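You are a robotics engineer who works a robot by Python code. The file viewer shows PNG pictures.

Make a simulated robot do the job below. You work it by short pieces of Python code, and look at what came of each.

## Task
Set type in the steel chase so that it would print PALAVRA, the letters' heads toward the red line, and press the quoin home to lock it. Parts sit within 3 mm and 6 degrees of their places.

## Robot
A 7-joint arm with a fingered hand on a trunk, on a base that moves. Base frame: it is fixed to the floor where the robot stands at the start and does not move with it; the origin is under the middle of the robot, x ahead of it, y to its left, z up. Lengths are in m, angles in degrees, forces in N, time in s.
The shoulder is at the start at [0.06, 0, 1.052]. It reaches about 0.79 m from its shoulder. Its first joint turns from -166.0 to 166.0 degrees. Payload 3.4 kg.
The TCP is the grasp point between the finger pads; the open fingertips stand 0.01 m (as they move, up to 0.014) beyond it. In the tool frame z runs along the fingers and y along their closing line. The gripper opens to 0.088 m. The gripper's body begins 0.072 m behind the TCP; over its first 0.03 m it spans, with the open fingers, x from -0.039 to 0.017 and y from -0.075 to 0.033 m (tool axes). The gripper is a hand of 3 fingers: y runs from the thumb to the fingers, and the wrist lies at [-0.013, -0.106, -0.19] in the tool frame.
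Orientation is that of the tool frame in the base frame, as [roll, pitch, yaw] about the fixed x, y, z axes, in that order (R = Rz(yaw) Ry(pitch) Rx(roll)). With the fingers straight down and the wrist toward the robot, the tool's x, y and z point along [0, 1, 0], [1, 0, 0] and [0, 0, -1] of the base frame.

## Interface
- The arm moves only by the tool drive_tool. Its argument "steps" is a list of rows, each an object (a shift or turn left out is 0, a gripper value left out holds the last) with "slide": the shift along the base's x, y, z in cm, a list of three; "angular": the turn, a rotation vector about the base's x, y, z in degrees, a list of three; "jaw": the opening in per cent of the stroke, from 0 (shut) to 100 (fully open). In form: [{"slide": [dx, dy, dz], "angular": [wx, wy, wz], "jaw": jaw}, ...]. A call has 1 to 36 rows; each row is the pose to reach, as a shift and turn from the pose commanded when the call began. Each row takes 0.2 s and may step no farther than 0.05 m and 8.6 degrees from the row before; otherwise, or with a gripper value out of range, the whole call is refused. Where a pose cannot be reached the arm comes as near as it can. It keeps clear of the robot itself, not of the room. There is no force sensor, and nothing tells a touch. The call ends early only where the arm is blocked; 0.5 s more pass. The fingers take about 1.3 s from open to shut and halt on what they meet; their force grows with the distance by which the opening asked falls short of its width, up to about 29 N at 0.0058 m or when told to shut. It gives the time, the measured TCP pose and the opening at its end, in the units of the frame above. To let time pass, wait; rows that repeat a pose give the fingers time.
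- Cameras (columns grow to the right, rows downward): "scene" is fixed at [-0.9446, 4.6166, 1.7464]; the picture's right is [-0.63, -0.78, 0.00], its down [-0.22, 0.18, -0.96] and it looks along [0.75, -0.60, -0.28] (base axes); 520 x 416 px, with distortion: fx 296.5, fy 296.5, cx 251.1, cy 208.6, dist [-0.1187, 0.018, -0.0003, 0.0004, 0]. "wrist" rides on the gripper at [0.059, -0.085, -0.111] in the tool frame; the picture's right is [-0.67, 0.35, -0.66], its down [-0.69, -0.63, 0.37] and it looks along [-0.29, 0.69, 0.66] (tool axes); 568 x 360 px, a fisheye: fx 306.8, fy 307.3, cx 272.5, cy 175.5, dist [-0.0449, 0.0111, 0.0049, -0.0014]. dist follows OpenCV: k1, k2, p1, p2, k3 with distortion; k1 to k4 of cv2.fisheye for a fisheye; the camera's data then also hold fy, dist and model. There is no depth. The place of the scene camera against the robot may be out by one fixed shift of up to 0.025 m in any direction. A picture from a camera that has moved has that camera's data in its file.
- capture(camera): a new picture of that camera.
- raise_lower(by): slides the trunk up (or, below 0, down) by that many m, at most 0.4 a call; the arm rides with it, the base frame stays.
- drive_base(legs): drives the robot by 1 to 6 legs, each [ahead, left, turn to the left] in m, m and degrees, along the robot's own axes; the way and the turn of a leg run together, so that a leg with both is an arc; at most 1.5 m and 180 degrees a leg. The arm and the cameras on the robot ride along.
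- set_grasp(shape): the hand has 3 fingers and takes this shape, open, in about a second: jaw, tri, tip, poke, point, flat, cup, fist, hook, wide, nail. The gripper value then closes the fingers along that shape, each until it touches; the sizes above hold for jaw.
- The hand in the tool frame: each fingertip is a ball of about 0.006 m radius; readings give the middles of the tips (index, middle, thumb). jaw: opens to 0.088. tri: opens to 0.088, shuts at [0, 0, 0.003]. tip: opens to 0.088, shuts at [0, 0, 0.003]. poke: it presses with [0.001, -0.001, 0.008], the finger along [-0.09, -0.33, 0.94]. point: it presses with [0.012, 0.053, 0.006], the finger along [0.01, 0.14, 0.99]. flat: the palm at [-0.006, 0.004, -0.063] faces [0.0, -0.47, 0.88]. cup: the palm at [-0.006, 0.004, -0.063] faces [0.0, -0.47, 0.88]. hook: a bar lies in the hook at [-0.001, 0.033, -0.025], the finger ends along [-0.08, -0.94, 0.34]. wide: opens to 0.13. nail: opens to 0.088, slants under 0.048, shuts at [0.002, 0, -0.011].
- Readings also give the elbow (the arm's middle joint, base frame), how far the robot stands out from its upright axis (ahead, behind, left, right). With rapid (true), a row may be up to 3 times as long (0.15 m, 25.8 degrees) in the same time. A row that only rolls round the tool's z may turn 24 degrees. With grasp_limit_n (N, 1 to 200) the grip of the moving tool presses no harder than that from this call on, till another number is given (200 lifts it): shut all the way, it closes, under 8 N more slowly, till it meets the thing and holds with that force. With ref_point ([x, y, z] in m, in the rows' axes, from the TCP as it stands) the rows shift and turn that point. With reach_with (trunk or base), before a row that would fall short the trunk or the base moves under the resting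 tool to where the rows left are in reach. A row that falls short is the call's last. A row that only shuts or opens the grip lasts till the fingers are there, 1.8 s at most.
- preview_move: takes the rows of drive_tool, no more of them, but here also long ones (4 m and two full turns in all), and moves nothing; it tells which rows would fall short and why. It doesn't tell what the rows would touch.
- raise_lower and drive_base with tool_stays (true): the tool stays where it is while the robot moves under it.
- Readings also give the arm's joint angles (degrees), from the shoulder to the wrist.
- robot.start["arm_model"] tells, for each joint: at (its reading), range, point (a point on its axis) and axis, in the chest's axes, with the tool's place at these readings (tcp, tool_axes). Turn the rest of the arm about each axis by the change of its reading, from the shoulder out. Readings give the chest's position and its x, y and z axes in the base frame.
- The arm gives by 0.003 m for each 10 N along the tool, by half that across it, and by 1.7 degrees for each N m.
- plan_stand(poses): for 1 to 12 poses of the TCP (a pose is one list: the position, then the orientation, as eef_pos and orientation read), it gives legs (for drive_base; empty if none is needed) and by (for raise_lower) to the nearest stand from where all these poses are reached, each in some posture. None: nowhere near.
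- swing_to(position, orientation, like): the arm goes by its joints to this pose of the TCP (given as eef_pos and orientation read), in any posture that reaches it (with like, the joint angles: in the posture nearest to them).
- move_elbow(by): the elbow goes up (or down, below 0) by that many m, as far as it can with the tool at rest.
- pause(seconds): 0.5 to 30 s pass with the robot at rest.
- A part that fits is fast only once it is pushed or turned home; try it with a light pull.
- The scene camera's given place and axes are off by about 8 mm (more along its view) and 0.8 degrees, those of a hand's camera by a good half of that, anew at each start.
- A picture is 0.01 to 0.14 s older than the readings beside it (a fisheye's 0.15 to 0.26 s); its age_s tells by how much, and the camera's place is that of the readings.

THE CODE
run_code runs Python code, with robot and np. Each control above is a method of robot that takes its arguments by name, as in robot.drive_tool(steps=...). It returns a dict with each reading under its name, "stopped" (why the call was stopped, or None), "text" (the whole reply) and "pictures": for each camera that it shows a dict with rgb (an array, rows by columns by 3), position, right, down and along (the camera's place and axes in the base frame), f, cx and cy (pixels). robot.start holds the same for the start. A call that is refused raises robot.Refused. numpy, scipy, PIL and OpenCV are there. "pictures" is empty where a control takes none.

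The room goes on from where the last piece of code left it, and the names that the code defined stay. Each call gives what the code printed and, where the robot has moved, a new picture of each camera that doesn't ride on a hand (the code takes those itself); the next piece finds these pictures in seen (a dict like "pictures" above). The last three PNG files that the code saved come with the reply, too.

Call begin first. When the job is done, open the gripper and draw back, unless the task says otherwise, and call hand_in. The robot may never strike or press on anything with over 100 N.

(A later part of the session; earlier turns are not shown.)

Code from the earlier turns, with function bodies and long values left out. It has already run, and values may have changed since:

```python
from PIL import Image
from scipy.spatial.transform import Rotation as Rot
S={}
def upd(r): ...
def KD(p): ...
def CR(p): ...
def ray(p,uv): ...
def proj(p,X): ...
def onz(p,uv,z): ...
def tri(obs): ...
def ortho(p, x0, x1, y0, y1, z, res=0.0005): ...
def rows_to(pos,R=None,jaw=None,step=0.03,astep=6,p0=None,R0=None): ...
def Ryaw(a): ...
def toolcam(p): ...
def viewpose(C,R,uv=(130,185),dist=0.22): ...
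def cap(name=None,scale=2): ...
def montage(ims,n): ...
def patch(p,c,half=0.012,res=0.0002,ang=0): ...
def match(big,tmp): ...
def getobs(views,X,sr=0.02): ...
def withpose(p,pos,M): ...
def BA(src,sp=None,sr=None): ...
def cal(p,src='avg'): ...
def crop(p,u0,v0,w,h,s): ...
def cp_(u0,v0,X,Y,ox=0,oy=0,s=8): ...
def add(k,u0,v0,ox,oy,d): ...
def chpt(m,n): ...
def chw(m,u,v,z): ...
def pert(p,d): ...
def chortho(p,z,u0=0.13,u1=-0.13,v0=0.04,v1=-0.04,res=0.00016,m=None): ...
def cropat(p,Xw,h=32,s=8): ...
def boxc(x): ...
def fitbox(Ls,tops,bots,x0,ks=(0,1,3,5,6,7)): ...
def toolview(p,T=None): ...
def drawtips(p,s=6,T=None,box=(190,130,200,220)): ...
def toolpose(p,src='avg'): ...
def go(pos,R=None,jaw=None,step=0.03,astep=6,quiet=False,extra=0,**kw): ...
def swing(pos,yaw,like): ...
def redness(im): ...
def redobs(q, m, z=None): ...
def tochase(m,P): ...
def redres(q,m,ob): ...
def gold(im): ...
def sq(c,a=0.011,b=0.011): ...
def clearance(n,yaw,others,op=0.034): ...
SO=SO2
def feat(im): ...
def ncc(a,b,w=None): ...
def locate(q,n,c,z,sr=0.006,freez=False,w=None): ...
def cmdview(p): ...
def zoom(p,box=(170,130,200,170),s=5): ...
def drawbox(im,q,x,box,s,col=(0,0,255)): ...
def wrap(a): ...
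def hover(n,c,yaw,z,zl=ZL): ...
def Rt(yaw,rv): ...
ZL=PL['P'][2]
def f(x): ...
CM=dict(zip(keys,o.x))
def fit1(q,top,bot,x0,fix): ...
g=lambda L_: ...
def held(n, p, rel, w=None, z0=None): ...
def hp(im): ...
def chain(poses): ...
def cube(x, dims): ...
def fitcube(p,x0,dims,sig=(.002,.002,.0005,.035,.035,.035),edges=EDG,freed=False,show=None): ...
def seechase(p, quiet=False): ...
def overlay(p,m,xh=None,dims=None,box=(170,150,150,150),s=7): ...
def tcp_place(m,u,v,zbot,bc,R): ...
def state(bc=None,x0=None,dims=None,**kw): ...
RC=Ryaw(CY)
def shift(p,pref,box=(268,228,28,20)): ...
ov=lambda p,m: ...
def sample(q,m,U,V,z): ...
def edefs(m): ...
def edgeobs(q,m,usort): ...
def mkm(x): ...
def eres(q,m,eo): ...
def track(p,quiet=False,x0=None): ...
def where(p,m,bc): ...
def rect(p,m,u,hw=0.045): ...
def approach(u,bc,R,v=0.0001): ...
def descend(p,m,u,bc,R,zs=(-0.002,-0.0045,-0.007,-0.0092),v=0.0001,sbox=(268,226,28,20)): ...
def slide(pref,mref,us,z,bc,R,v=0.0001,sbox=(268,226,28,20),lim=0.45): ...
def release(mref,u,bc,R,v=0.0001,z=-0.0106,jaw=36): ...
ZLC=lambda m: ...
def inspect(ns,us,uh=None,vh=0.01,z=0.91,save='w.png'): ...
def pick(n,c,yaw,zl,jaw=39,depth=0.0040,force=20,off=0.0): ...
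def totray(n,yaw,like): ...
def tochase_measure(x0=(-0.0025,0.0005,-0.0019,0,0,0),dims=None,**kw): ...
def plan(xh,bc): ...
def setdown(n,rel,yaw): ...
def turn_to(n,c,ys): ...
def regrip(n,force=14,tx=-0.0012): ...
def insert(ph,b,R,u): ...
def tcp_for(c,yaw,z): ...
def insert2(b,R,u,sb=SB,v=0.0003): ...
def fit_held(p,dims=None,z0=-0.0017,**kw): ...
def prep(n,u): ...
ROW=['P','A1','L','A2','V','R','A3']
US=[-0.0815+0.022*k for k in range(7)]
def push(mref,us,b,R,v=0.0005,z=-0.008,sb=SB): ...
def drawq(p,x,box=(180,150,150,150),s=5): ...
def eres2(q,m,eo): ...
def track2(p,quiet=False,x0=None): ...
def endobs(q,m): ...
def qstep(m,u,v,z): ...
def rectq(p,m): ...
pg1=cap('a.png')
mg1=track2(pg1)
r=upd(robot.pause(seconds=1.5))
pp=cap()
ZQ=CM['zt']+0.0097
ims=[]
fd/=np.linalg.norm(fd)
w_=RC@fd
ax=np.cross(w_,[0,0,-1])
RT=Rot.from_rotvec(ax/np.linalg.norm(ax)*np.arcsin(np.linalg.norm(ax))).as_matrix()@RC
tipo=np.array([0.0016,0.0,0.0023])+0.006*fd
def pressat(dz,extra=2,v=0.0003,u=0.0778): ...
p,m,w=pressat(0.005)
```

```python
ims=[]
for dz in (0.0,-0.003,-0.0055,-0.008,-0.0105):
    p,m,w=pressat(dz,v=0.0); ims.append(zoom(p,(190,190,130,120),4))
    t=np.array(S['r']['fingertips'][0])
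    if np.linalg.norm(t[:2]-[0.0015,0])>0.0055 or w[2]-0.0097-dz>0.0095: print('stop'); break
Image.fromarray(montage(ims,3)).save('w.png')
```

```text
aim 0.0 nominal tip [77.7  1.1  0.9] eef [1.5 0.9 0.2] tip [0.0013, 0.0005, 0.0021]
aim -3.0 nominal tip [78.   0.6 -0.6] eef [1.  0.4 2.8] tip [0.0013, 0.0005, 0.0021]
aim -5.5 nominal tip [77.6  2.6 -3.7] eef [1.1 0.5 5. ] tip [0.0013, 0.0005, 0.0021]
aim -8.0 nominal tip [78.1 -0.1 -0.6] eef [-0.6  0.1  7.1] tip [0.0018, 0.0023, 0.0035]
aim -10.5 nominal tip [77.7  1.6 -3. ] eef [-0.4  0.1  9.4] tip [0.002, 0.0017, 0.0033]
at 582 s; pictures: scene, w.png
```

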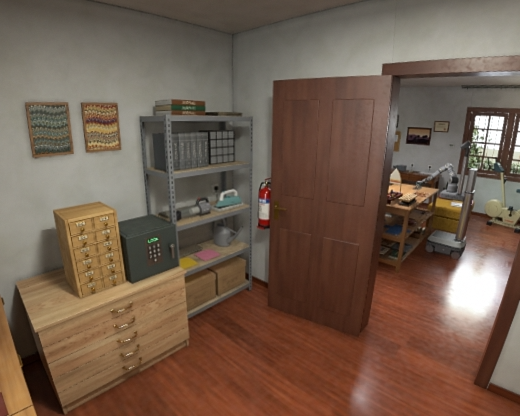

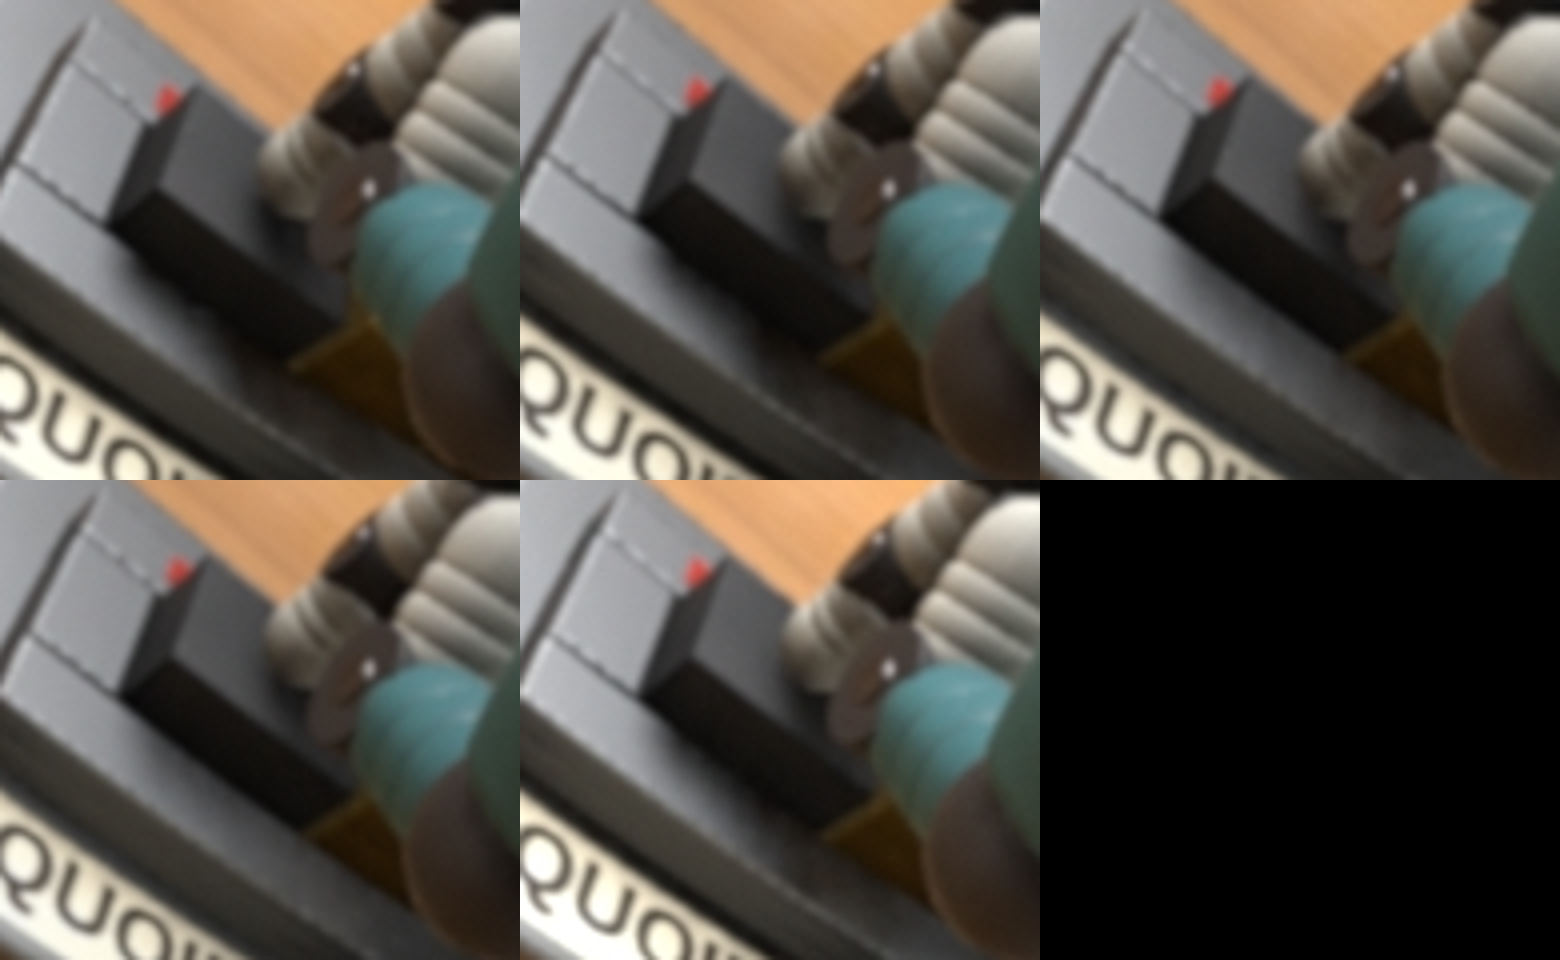

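```python
robot.pause(seconds=0.5)
go(S['cp']+[0,0,0.016],step=0.004,quiet=True); go(S['cp']+[0,0,0.04],step=0.015,quiet=True)
go(chw(CM,0.03,-0.03,0.92),RC,quiet=True)
r=upd(robot.set_grasp(shape='jaw')); upd(robot.pause(seconds=1.0))
go(chw(CM,0.03,-0.03,0.885),RC,jaw=100,extra=2); pg2=cap(); mg2=track2(pg2)
tq=np.array([-0.0015,0,0])
go(chw(CM,0.078,0.0,0.885)-RC@tq,RC,jaw=38,quiet=True)
go(chw(CM,0.078,0.0,CM['zt']+0.0150)-RC@tq,step=0.008,extra=2); p=cap(); m=track2(p); print(np.round(where(p,m,tq)*1000,1))
go(chw(m,0.078,0.0,m['zt']+0.0112)-RC@tq,step=0.003,extra=2); p=cap(); m=track2(p); print(np.round(where(p,m,tq)*1000,1))
Image.fromarray(montage([rectq(pg1,mg1),rectq(pg2,mg2)],2)).save('a.png'); Image.fromarray(rectq(p,m)).save('w.png')
```

```text
at [0.7386, -0.0949, 0.8862] err [1.  1.1 1.2] [ 0.2 -0.2 -0. ] grip 0.0827 q [65, 43, 50, 99, -37, 19, -2]
  track2 [-1.28 -0.24  0.02 -1.81] {'pn': -0.05, 'pl': 0.02, 'gf': 0.03, 're': 0.75, 'on': -0.02, 'ol': -0.14, 'gn': 0.13, 'pf': -0.05}
at [0.7622, -0.0429, 0.859] err [ 0.8  0.3 -0.3] [ 0.2 -0.2 -0. ] grip 0.0338 q [49, 44, 38, 97, -40, 14, 8]
  track2 [-0.04 -0.14  0.08 -0.59] {'pn': -0.07, 'pl': -0.02, 'gf': 0.14, 're': -0.69, 'on': -0.0, 'ol': 0.14, 'gn': 0.09, 'pf': -0.09}
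[78.   0.2 15.6]
at [0.7617, -0.0432, 0.8537] err [ 0.6  0.1 -1.2] [ 0.2 -0.2 -0. ] grip 0.0338 q [48, 44, 38, 97, -40, 14, 8]
  track2 [-0.29 -0.08  0.06 -0.18] {'pn': -0.03, 'pl': -0.05, 'gf': 0.05, 're': -0.71, 'on': 0.01, 'ol': 0.15, 'gn': 0.07, 'pf': -0.06}
[78.3 -0.1 10.8]
at 592 s; pictures: scene, a.png, w.png
```

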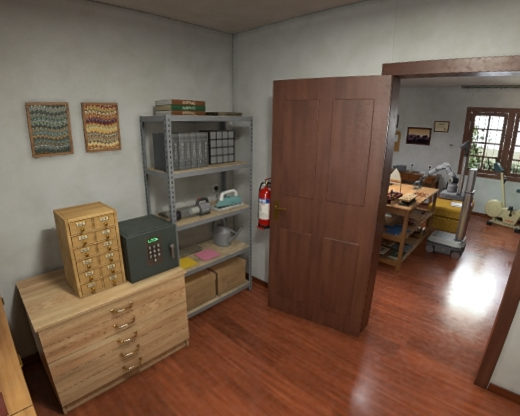

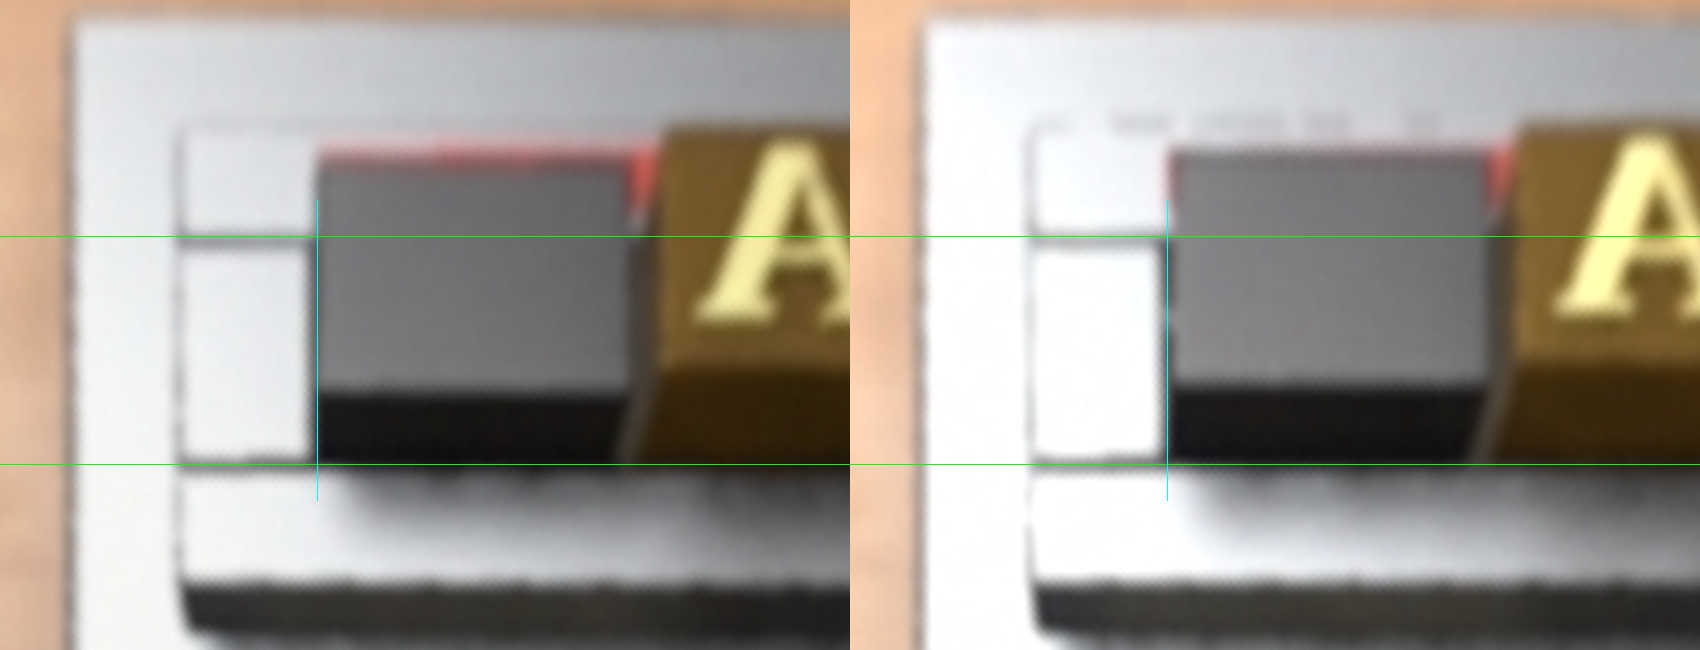

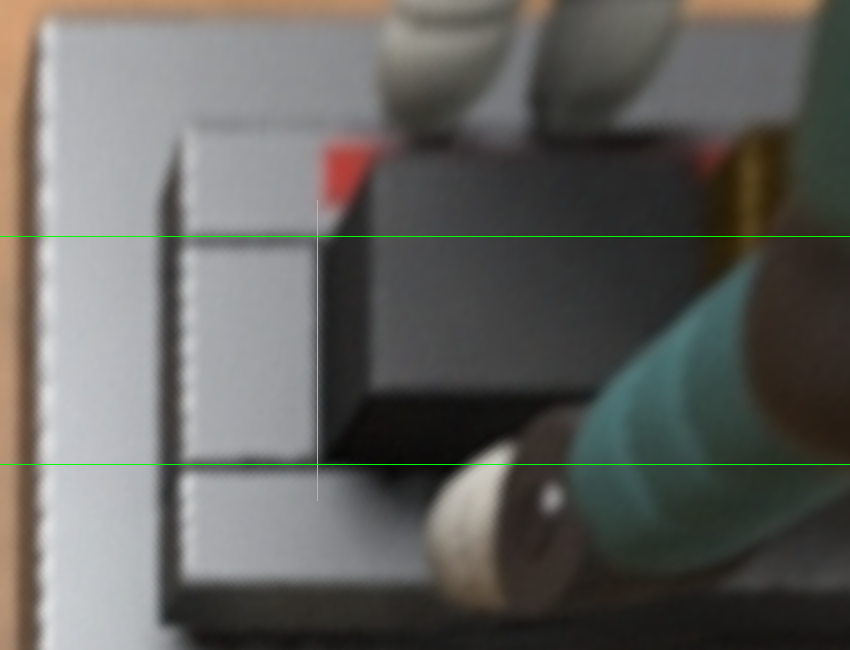

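```python
go(S['cp'],jaw=0,extra=6,grasp_limit_n=4); upd(robot.pause(seconds=1.0)); print(S['r']['fingertips'],S['r']['grip_width'])
pt=[cap()]; mt=[track2(pt[0])]
z0=S['cp'].copy()
for dz in (0.002,0.0035):
    go(z0+[0,0,dz],step=0.001,extra=2); pt.append(cap()); mt.append(track2(pt[-1])); print(S['r']['fingertips'],np.round(where(pt[-1],mt[-1],tq)*1000,1))
Image.fromarray(montage([rectq(p_,m_)[:560,200:800] for p_,m_ in zip(pt,mt)],3)).save('w.png')
```

```text
at [0.7621, -0.0433, 0.8537] err [ 1.  -0.  -1.2] [ 0.2 -0.2 -0. ] grip 0.0205 q [48, 44, 38, 97, -40, 13, 8]
[[0.0049, 0.0147, 0.0036], [-0.009, 0.0152, 0.0042], [0.0001, -0.016, 0.0015]] 0.0205
  track2 [ 0.18 -0.12 -0.    0.51] {'pn': -0.03, 'pl': -0.09, 'gf': 0.01, 're': -0.65, 'on': 0.0, 'ol': 0.16, 'gn': 0.07, 'pf': -0.01}
at [0.7622, -0.0422, 0.8557] err [ 1.1  1.1 -1.2] [ 0.2 -0.1 -0. ] grip 0.02 q [48, 44, 38, 97, -40, 14, 8]
  track2 [ 0.1  -0.19  0.06  1.85] {'pn': -0.03, 'pl': -0.06, 'gf': 0.05, 're': -0.66, 'on': -0.04, 'ol': 0.15, 'gn': 0.06, 'pf': -0.03}
[[0.0049, 0.0147, 0.0036], [-0.009, 0.0152, 0.0042], [0.0001, -0.016, 0.0015]] [77.9  0.  10.8]
at [0.7615, -0.0441, 0.8574] err [ 0.4 -0.8 -1. ] [ 0.2 -0.2 -0. ] grip 0.0201 q [48, 44, 38, 97, -40, 14, 8]
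  track2 [0.01 0.18 0.05 1.81] {'pn': -0.05, 'pl': -0.07, 'gf': 0.09, 're': -0.63, 'on': -0.04, 'ol': 0.17, 'gn': 0.06, 'pf': 0.02}
[[0.0049, 0.0147, 0.0036], [-0.0099, 0.0151, 0.004], [0.0001, -0.016, 0.0015]] [78.  -0.4 12.3]
at 598 s; pictures: scene, w.png
```

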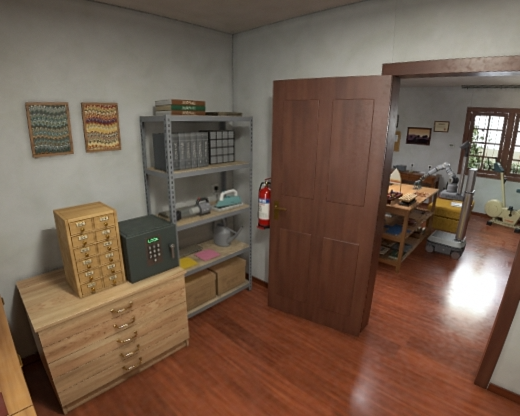

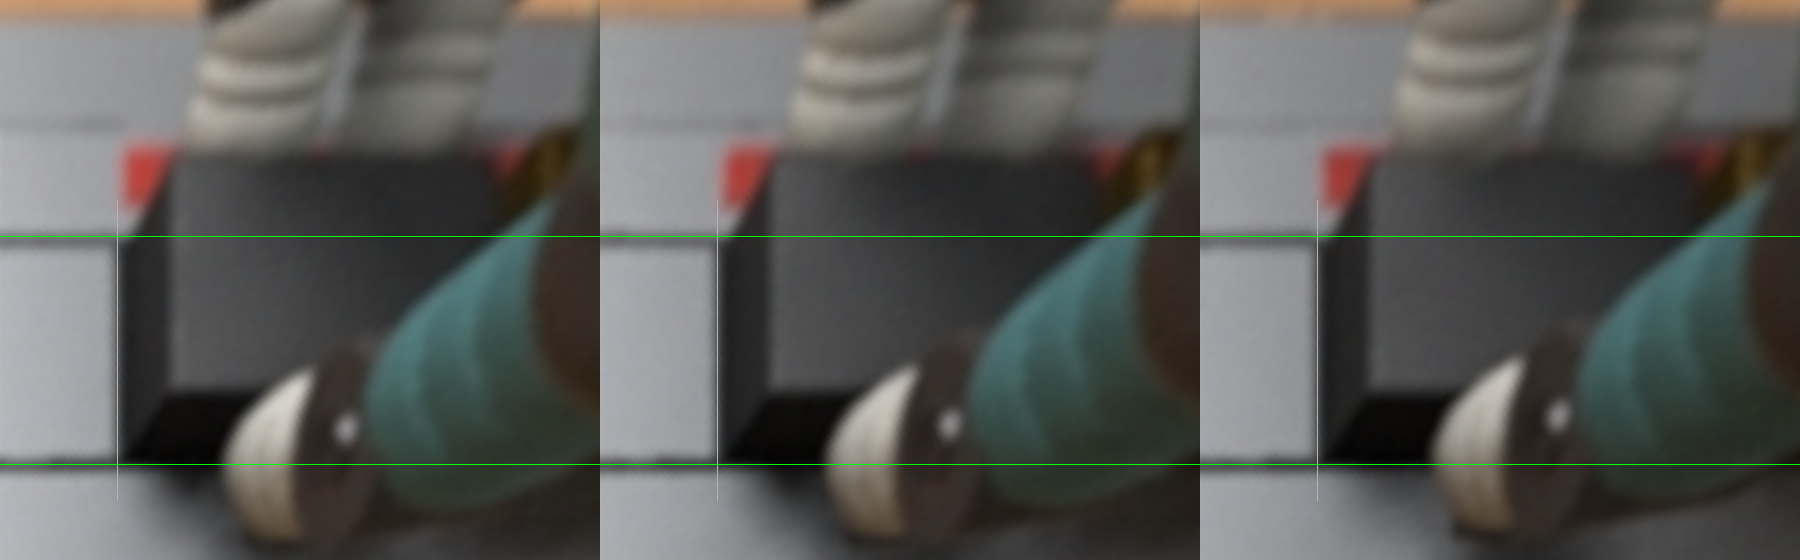

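```python
go(S['cp'],jaw=42,extra=4,quiet=True,grasp_limit_n=200)
go(S['cp']+[0,0,0.015],step=0.005,quiet=True); go(S['cp']+[0,0,0.04],step=0.015,quiet=True)
p,m,out=inspect(ROW,US,uh=-0.075,z=0.94,save='b.png')
go(chw(CM,0.03,-0.03,0.895),RC,jaw=100,extra=2,quiet=True); pg3=cap(); mg3=track2(pg3)
Image.fromarray(rectq(pg3,mg3)).save('w.png')
go([0.70,-0.02,1.0],quiet=True)
swing([0.56,0.16,1.05],6,[-15,0,0,110,-20,45,40]); upd(robot.pause(seconds=0.7)); p=cap('a.png')
for n in ('Y','E','B'):
    c,_,s=locate(cal(p),n,SO[n],ZL); print(n,np.round((c-SO[n])*[1000,1000,1],1),round(s,2))
print(S['r']['grip_width'])
```

```text
P u,v [-82.09   0.9 ] turn -0.7 ncc 0.993
   A1 u,v [-60.1   0.8] turn 0.9 ncc 0.992
   L u,v [-37.45   0.7 ] turn 1.7 ncc 0.992
   A2 u,v [-15.46   0.76] turn -1.0 ncc 0.978
   V u,v [6.96 0.81] turn 0.7 ncc 0.995
   R u,v [29.37  0.7 ] turn 0.2 ncc 0.988
   A3 u,v [51.65  0.67] turn 1.4 ncc 0.984
  track2 [ 0.12  0.06  0.12 -0.92] {'pn': -0.09, 'pl': 0.09, 'gf': 0.08, 're': 0.55, 'on': 0.02, 'ol': -0.21, 'gn': 0.13, 'pf': -0.1}
swung [0.5586, 0.159, 1.0499] [179.8, 0.0, 95.7] [-15.9, -20.6, 4.2, 129.3, -17.9, 37.4, 31.5] None
Y [-0.1 -0.8  0.5] 0.99
E [-0.3 -0.9  0.1] 0.98
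B [-0.5 -1.  -0.4] 0.99
0.0878
at 611 s; pictures: scene, b.png, w.png, a.png
```

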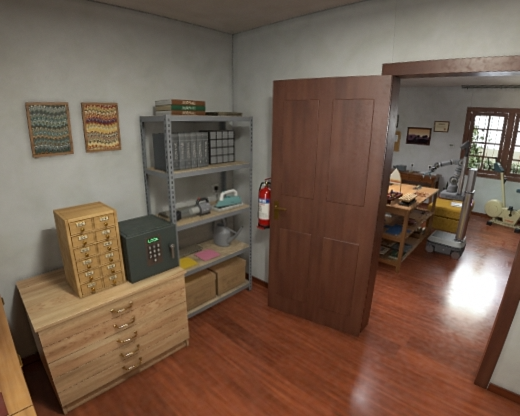

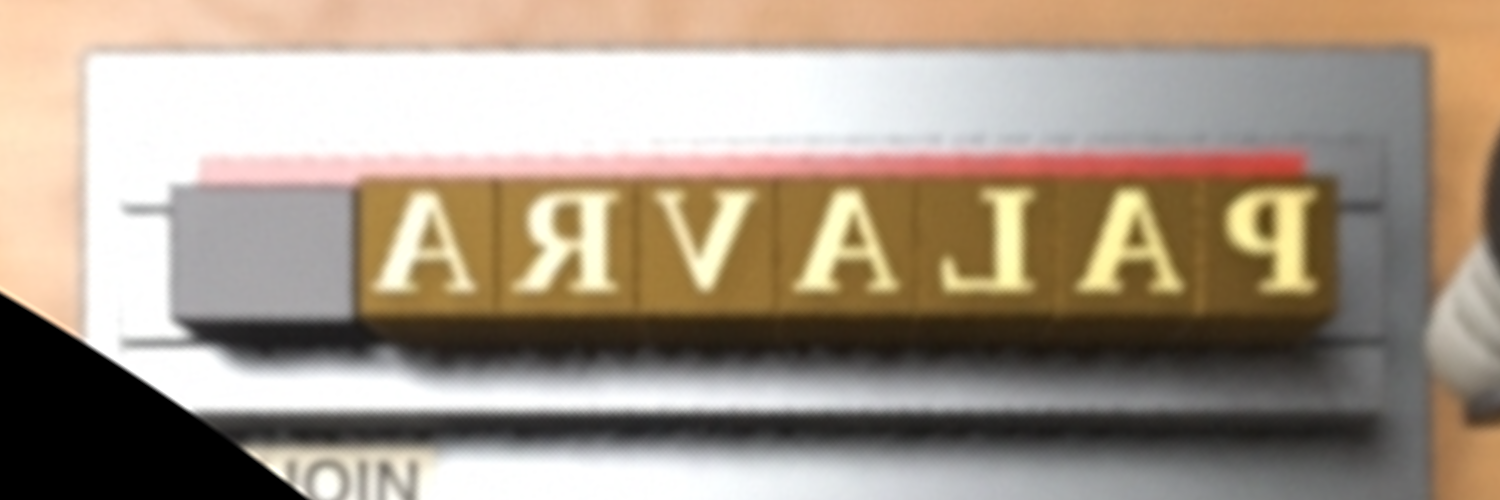

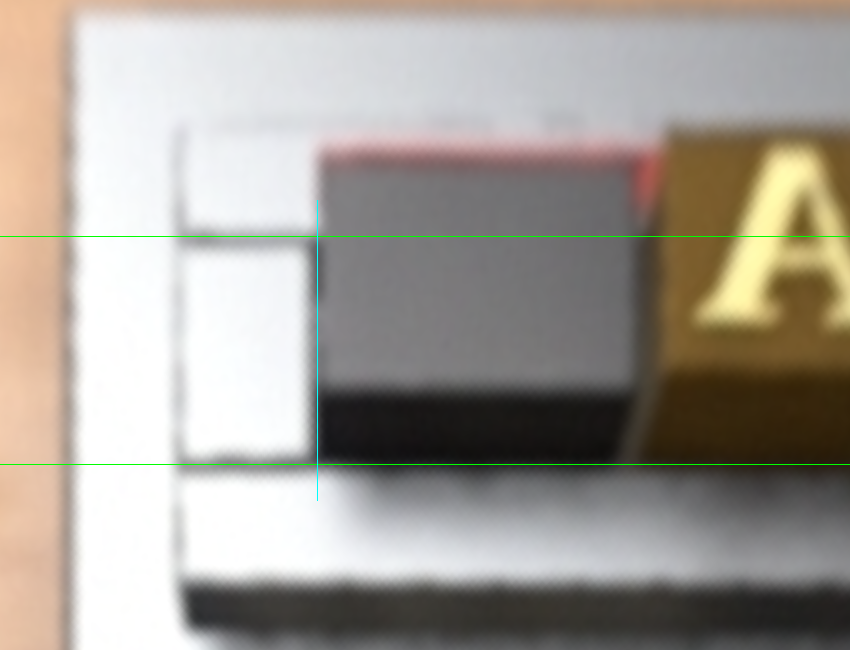

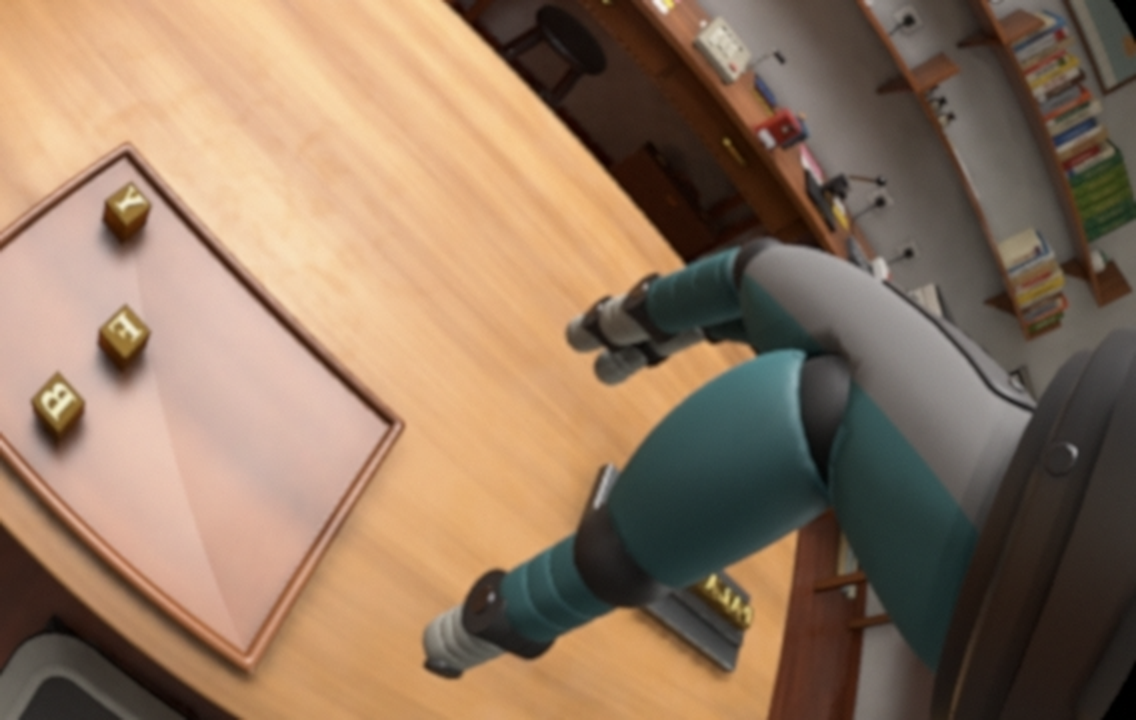

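Request:
hand_in()

```text
Handed in.
```

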